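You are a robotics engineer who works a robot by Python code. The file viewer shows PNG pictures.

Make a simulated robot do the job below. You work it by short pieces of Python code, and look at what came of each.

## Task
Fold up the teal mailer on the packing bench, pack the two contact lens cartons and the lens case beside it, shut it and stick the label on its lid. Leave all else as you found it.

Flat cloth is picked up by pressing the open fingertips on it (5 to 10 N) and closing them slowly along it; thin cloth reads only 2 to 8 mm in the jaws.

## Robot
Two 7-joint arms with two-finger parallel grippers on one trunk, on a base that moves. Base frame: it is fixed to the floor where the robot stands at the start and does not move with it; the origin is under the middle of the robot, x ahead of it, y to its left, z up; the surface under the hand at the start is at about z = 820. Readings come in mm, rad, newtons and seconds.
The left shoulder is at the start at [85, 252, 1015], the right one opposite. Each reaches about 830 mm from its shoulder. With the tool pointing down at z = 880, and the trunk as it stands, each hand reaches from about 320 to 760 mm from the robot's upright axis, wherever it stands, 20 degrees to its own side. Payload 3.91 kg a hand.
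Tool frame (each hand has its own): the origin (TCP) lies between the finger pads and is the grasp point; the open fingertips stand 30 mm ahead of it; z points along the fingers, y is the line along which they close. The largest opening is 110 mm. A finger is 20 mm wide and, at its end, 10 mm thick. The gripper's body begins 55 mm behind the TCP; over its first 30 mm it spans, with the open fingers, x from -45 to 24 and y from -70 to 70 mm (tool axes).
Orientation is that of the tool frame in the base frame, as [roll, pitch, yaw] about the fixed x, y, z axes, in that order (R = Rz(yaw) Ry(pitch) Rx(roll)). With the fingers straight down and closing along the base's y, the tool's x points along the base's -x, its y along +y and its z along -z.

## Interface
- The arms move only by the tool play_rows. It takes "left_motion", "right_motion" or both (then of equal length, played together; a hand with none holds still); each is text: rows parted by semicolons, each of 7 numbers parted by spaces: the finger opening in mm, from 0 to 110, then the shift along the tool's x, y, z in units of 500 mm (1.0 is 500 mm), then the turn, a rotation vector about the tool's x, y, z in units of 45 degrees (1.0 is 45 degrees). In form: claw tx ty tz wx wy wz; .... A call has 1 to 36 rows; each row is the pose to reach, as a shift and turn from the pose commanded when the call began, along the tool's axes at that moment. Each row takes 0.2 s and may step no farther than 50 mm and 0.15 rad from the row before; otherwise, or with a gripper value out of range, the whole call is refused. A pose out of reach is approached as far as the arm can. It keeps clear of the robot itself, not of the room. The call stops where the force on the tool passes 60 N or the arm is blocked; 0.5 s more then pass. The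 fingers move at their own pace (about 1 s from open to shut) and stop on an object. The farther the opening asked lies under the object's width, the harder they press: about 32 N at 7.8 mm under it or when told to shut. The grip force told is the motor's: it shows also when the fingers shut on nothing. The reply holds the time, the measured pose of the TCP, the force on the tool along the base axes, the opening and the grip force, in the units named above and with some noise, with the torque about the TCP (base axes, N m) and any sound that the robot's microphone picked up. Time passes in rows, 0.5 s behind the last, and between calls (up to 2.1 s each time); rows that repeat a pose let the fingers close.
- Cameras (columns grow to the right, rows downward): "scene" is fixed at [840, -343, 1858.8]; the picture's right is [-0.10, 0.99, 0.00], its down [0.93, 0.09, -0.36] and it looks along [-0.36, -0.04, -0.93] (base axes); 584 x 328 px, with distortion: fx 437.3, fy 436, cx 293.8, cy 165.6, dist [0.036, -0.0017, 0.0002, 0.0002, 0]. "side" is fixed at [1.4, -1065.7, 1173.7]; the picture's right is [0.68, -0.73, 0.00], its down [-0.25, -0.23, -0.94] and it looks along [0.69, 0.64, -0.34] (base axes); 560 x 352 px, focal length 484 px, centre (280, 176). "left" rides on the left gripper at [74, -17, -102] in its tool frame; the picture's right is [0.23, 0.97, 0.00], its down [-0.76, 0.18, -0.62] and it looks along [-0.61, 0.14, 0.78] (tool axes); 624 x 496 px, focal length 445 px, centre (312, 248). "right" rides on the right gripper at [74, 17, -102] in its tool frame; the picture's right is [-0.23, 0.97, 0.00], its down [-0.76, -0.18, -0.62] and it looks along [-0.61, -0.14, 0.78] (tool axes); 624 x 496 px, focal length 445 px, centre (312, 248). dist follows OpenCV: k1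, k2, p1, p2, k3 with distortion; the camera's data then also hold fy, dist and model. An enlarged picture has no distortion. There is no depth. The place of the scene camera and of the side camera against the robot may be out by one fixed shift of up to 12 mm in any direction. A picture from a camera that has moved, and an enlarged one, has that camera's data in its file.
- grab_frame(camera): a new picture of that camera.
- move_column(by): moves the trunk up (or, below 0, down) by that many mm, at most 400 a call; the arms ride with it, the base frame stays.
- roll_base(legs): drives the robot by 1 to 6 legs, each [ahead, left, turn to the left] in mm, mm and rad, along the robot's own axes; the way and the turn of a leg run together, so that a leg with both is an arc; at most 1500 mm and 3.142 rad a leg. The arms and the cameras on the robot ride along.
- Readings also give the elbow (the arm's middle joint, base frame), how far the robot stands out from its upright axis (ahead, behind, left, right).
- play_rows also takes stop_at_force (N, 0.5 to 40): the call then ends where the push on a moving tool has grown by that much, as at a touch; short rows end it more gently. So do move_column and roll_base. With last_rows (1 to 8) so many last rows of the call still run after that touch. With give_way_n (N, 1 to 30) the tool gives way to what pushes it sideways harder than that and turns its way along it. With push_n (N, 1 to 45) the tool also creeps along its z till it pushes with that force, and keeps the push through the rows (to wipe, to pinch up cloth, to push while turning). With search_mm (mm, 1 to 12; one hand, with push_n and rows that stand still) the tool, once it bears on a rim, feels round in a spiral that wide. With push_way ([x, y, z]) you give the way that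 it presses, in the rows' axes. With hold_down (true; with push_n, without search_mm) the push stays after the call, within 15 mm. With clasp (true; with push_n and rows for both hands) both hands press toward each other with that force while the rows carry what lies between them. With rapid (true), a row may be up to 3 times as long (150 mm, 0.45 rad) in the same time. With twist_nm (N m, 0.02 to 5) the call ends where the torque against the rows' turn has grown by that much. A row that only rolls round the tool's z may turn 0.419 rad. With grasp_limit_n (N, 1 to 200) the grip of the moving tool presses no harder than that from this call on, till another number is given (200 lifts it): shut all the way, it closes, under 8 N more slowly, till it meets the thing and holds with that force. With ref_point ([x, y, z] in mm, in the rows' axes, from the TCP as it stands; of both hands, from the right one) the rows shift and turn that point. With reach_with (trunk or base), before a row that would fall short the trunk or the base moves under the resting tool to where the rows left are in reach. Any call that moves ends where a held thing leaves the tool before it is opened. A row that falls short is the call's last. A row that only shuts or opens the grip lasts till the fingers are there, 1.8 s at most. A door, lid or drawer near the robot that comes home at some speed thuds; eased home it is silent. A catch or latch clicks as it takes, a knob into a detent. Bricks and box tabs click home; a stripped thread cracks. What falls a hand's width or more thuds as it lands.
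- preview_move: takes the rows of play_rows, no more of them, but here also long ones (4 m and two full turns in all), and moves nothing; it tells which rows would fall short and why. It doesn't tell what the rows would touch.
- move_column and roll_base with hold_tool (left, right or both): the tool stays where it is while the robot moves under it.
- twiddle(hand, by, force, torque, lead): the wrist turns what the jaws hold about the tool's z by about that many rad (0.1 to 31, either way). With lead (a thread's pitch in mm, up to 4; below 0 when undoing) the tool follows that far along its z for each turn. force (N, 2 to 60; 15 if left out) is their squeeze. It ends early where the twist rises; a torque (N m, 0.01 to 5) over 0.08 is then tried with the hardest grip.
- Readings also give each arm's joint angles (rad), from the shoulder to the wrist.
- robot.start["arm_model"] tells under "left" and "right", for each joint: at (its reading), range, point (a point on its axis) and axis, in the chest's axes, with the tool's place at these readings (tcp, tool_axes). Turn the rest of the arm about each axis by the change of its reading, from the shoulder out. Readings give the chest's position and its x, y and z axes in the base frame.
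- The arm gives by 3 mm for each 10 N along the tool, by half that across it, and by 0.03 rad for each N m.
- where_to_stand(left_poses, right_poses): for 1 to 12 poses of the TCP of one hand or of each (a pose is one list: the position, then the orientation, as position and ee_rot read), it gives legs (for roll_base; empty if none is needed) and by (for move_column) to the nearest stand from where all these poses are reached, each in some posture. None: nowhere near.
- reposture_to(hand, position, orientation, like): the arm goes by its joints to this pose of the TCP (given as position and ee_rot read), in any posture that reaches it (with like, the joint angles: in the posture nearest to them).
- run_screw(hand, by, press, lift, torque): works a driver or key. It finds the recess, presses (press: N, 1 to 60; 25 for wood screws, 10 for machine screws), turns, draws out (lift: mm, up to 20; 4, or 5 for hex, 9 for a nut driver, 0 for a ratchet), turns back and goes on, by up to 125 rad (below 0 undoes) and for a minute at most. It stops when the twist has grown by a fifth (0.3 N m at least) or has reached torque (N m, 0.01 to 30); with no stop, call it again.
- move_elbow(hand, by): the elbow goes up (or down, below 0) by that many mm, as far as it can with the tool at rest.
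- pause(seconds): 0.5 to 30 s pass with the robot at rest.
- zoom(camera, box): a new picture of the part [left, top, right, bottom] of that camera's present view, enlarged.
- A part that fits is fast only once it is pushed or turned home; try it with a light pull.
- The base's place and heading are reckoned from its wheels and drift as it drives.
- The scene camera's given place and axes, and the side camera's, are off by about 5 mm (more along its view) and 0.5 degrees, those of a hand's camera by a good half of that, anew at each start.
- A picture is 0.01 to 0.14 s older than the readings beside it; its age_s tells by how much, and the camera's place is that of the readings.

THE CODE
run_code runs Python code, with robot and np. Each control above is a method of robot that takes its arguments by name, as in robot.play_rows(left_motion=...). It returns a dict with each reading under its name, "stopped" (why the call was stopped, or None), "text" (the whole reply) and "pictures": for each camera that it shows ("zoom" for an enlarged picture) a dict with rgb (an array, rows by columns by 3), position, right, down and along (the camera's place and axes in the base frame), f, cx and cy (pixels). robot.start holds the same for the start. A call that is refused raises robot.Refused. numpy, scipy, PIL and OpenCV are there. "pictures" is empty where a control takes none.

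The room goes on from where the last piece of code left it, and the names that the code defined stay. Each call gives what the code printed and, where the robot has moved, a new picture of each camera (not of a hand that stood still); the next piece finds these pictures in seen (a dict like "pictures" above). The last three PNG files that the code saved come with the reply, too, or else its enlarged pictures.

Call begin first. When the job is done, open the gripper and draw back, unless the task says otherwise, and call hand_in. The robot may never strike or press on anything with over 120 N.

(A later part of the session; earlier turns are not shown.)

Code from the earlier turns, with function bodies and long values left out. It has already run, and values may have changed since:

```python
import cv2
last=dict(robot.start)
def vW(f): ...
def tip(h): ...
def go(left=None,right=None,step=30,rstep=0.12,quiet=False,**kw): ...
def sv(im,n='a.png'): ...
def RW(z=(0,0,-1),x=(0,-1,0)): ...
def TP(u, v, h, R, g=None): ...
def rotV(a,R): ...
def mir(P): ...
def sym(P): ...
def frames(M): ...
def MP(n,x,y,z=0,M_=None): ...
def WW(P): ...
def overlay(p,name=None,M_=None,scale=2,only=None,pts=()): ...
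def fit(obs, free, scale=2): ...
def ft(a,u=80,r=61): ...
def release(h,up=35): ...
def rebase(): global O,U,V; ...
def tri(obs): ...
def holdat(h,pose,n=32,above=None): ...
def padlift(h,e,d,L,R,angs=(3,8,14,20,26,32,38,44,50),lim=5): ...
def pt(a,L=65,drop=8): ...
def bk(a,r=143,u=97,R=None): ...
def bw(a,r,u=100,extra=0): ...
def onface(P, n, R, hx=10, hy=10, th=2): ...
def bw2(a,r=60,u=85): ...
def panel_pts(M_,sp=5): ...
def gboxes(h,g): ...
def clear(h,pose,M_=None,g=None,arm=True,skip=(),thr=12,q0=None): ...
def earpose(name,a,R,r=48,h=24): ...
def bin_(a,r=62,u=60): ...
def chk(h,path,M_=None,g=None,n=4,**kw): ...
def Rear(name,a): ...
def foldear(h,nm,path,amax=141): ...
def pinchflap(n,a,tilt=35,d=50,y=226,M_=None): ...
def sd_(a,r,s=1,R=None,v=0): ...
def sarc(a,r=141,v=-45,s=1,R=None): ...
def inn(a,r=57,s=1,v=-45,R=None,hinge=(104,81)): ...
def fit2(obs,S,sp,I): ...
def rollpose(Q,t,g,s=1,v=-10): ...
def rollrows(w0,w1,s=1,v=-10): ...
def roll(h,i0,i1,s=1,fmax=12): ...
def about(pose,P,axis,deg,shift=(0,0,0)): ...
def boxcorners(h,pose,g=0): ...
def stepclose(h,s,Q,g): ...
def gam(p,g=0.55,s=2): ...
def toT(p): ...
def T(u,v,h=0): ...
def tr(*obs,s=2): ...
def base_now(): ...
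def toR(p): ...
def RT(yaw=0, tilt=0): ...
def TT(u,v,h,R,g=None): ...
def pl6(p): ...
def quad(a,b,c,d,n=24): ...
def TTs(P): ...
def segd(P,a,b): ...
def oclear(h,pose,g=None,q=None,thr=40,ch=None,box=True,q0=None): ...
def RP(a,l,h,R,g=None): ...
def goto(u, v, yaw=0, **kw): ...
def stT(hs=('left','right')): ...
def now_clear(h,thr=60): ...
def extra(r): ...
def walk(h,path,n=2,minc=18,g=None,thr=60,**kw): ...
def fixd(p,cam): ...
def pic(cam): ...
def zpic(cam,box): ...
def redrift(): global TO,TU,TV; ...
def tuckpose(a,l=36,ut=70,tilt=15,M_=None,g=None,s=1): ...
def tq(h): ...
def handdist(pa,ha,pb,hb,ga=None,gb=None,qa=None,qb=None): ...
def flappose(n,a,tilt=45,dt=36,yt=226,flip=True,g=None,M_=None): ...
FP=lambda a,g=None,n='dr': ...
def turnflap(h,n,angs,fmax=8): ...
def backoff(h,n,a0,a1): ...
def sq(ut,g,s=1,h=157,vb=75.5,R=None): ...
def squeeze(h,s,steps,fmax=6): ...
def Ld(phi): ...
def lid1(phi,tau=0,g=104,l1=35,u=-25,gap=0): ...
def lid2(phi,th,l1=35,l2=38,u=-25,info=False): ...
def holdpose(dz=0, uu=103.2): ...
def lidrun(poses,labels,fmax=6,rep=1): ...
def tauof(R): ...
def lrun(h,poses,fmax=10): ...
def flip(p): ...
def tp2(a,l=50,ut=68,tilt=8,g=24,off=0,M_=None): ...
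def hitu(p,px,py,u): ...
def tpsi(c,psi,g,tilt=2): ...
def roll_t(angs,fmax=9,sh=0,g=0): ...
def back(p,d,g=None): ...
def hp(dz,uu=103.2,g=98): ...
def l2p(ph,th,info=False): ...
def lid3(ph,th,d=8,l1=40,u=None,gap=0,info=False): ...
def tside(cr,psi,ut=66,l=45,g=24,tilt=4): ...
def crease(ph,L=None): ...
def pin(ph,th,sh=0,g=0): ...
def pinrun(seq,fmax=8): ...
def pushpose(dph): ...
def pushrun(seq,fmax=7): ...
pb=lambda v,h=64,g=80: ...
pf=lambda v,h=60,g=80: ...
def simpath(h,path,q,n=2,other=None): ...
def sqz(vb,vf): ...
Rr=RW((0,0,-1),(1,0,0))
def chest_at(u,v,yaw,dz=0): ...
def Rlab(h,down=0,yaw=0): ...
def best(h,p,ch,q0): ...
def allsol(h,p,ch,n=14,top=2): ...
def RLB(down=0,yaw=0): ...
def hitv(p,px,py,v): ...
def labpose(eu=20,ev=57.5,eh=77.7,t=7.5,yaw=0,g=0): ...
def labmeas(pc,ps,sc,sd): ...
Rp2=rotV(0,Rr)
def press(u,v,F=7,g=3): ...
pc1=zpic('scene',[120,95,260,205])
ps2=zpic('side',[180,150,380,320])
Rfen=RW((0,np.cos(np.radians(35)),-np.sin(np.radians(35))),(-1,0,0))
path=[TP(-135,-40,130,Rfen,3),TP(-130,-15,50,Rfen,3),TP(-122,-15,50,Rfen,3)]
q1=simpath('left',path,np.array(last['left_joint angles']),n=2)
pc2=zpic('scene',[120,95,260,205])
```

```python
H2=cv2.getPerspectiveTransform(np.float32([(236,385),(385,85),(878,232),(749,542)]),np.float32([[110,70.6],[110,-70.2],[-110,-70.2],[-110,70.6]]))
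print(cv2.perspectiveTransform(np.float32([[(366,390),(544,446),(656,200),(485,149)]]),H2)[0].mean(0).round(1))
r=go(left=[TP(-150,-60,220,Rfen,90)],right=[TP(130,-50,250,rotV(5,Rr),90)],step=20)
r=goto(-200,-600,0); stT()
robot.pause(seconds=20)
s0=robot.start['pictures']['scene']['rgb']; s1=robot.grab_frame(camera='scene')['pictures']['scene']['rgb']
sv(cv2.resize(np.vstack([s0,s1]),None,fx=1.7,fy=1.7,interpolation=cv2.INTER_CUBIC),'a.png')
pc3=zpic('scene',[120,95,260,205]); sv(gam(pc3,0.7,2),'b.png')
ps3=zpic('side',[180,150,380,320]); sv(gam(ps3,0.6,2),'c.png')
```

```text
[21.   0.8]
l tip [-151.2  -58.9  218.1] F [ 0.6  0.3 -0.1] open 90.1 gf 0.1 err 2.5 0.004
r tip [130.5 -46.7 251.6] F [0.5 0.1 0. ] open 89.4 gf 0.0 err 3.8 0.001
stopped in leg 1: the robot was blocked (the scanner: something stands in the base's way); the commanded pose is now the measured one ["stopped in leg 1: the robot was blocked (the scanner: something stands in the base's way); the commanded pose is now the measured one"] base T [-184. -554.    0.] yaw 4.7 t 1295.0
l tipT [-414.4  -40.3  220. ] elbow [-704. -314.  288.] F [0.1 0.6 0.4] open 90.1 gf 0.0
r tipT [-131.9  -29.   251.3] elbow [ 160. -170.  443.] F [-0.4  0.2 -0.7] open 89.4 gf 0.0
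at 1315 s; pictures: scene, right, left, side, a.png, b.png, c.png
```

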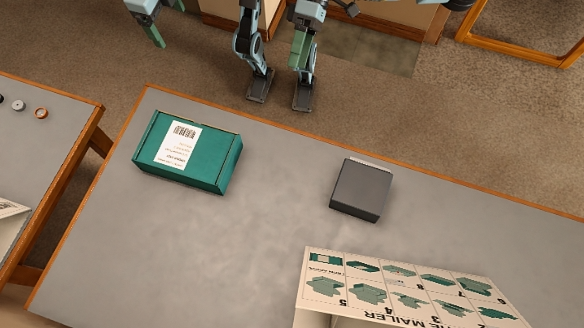

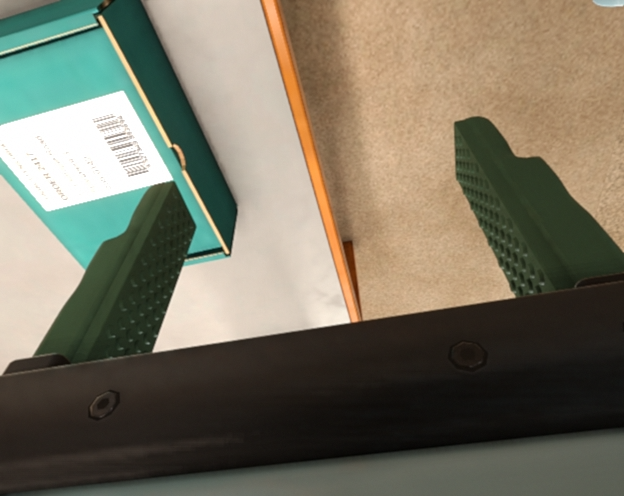

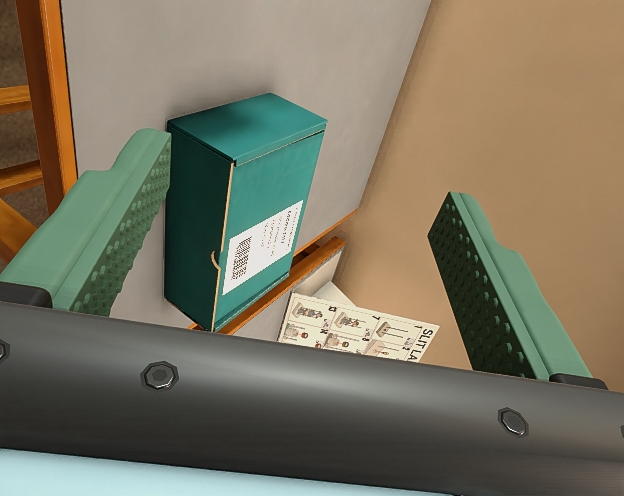

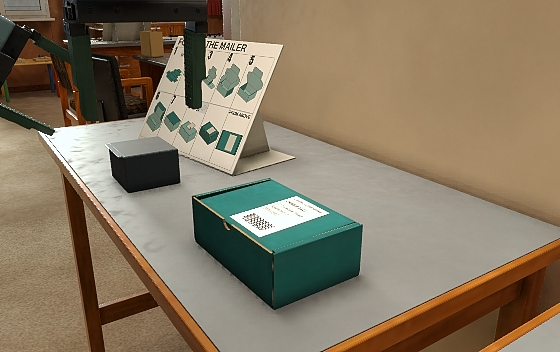

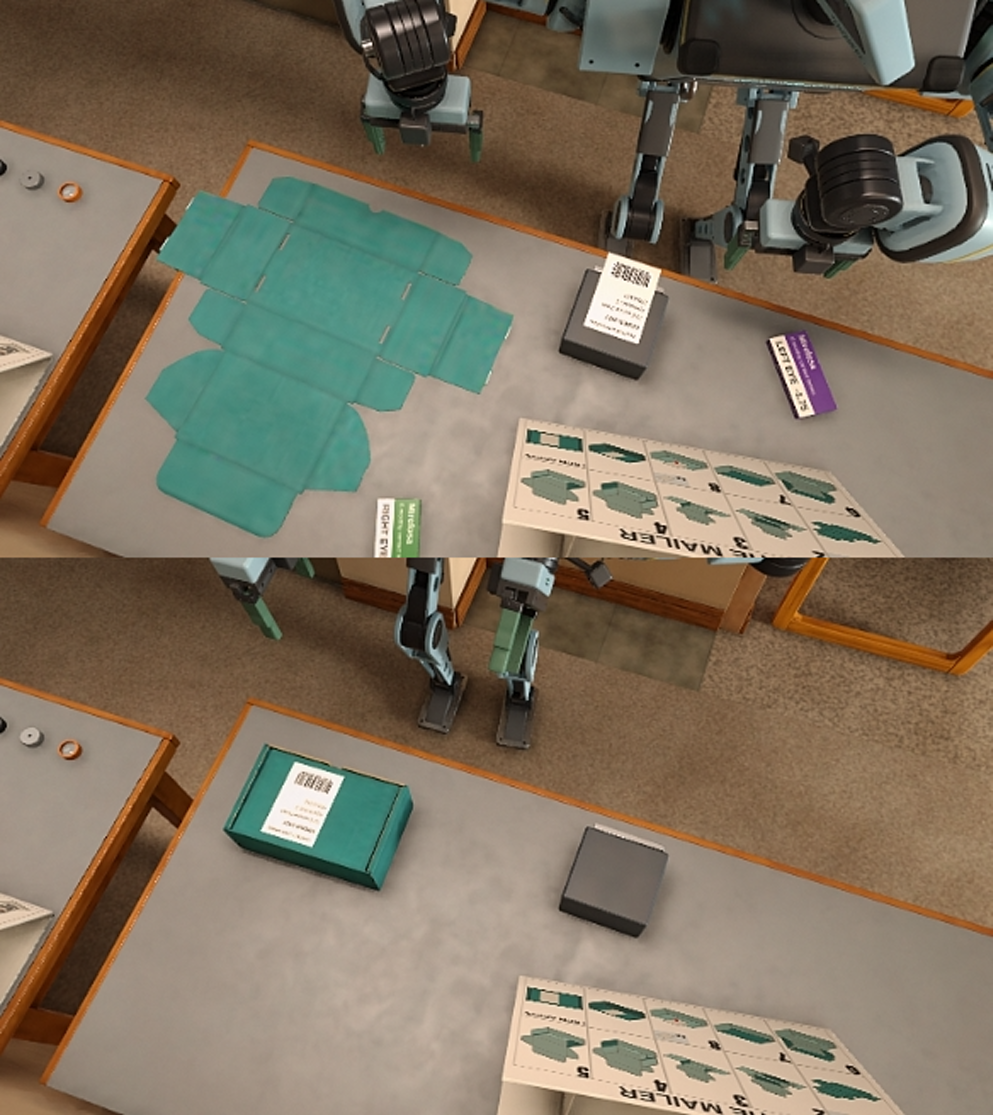

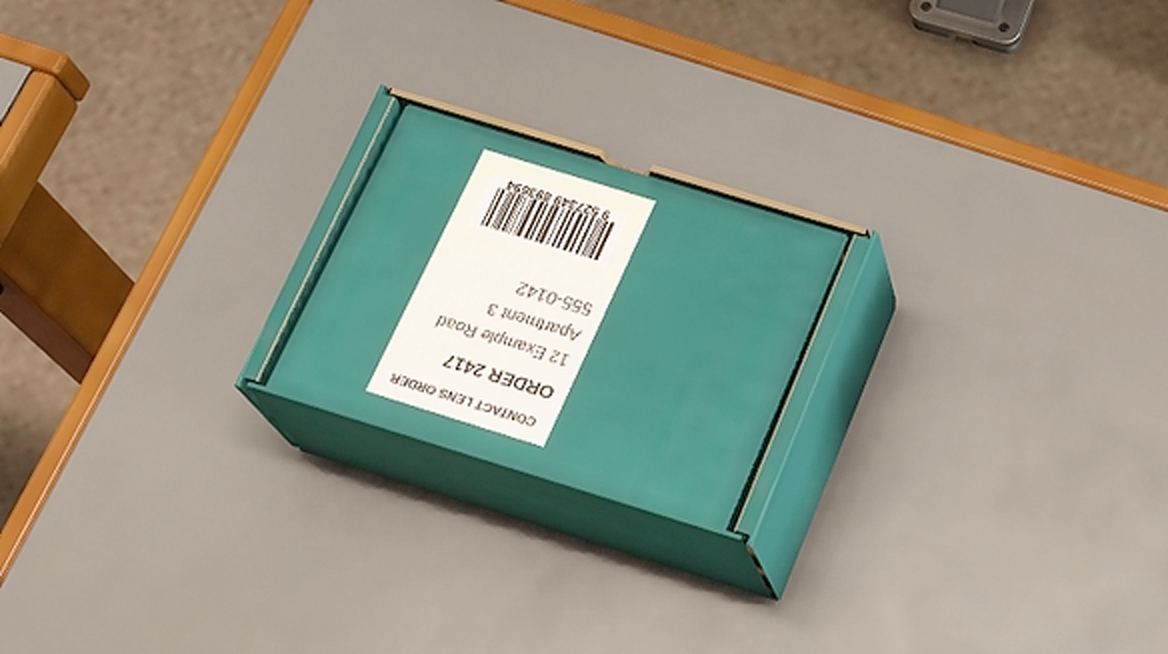

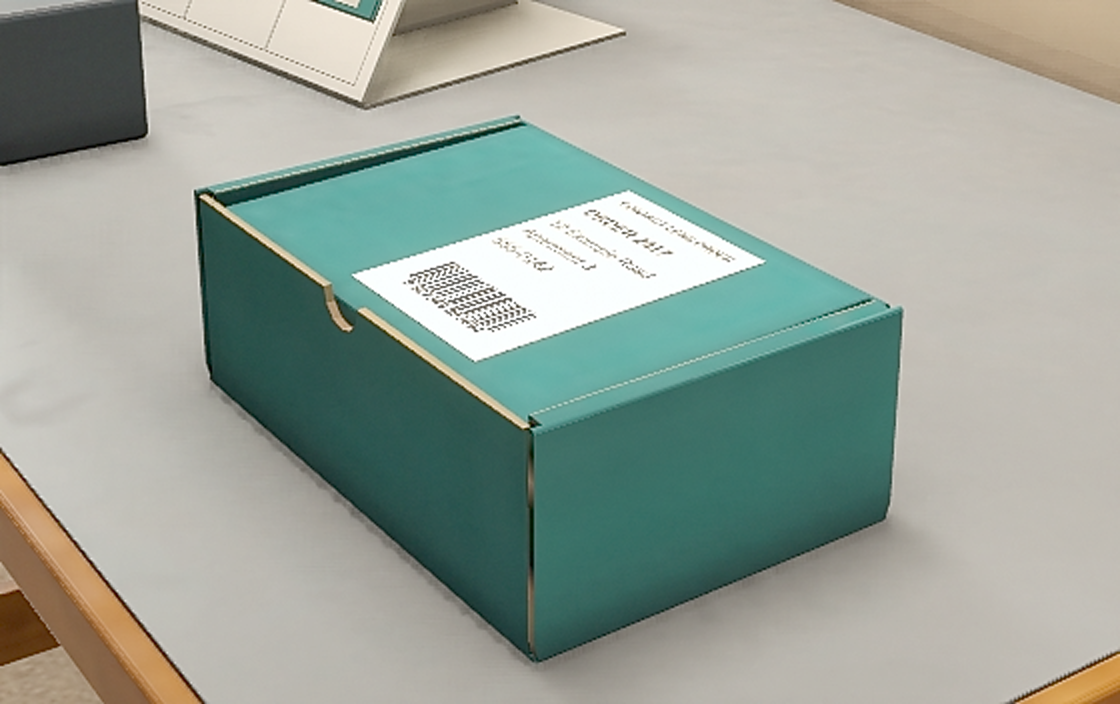

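Request:
hand_in()

```text
Handed in.
```

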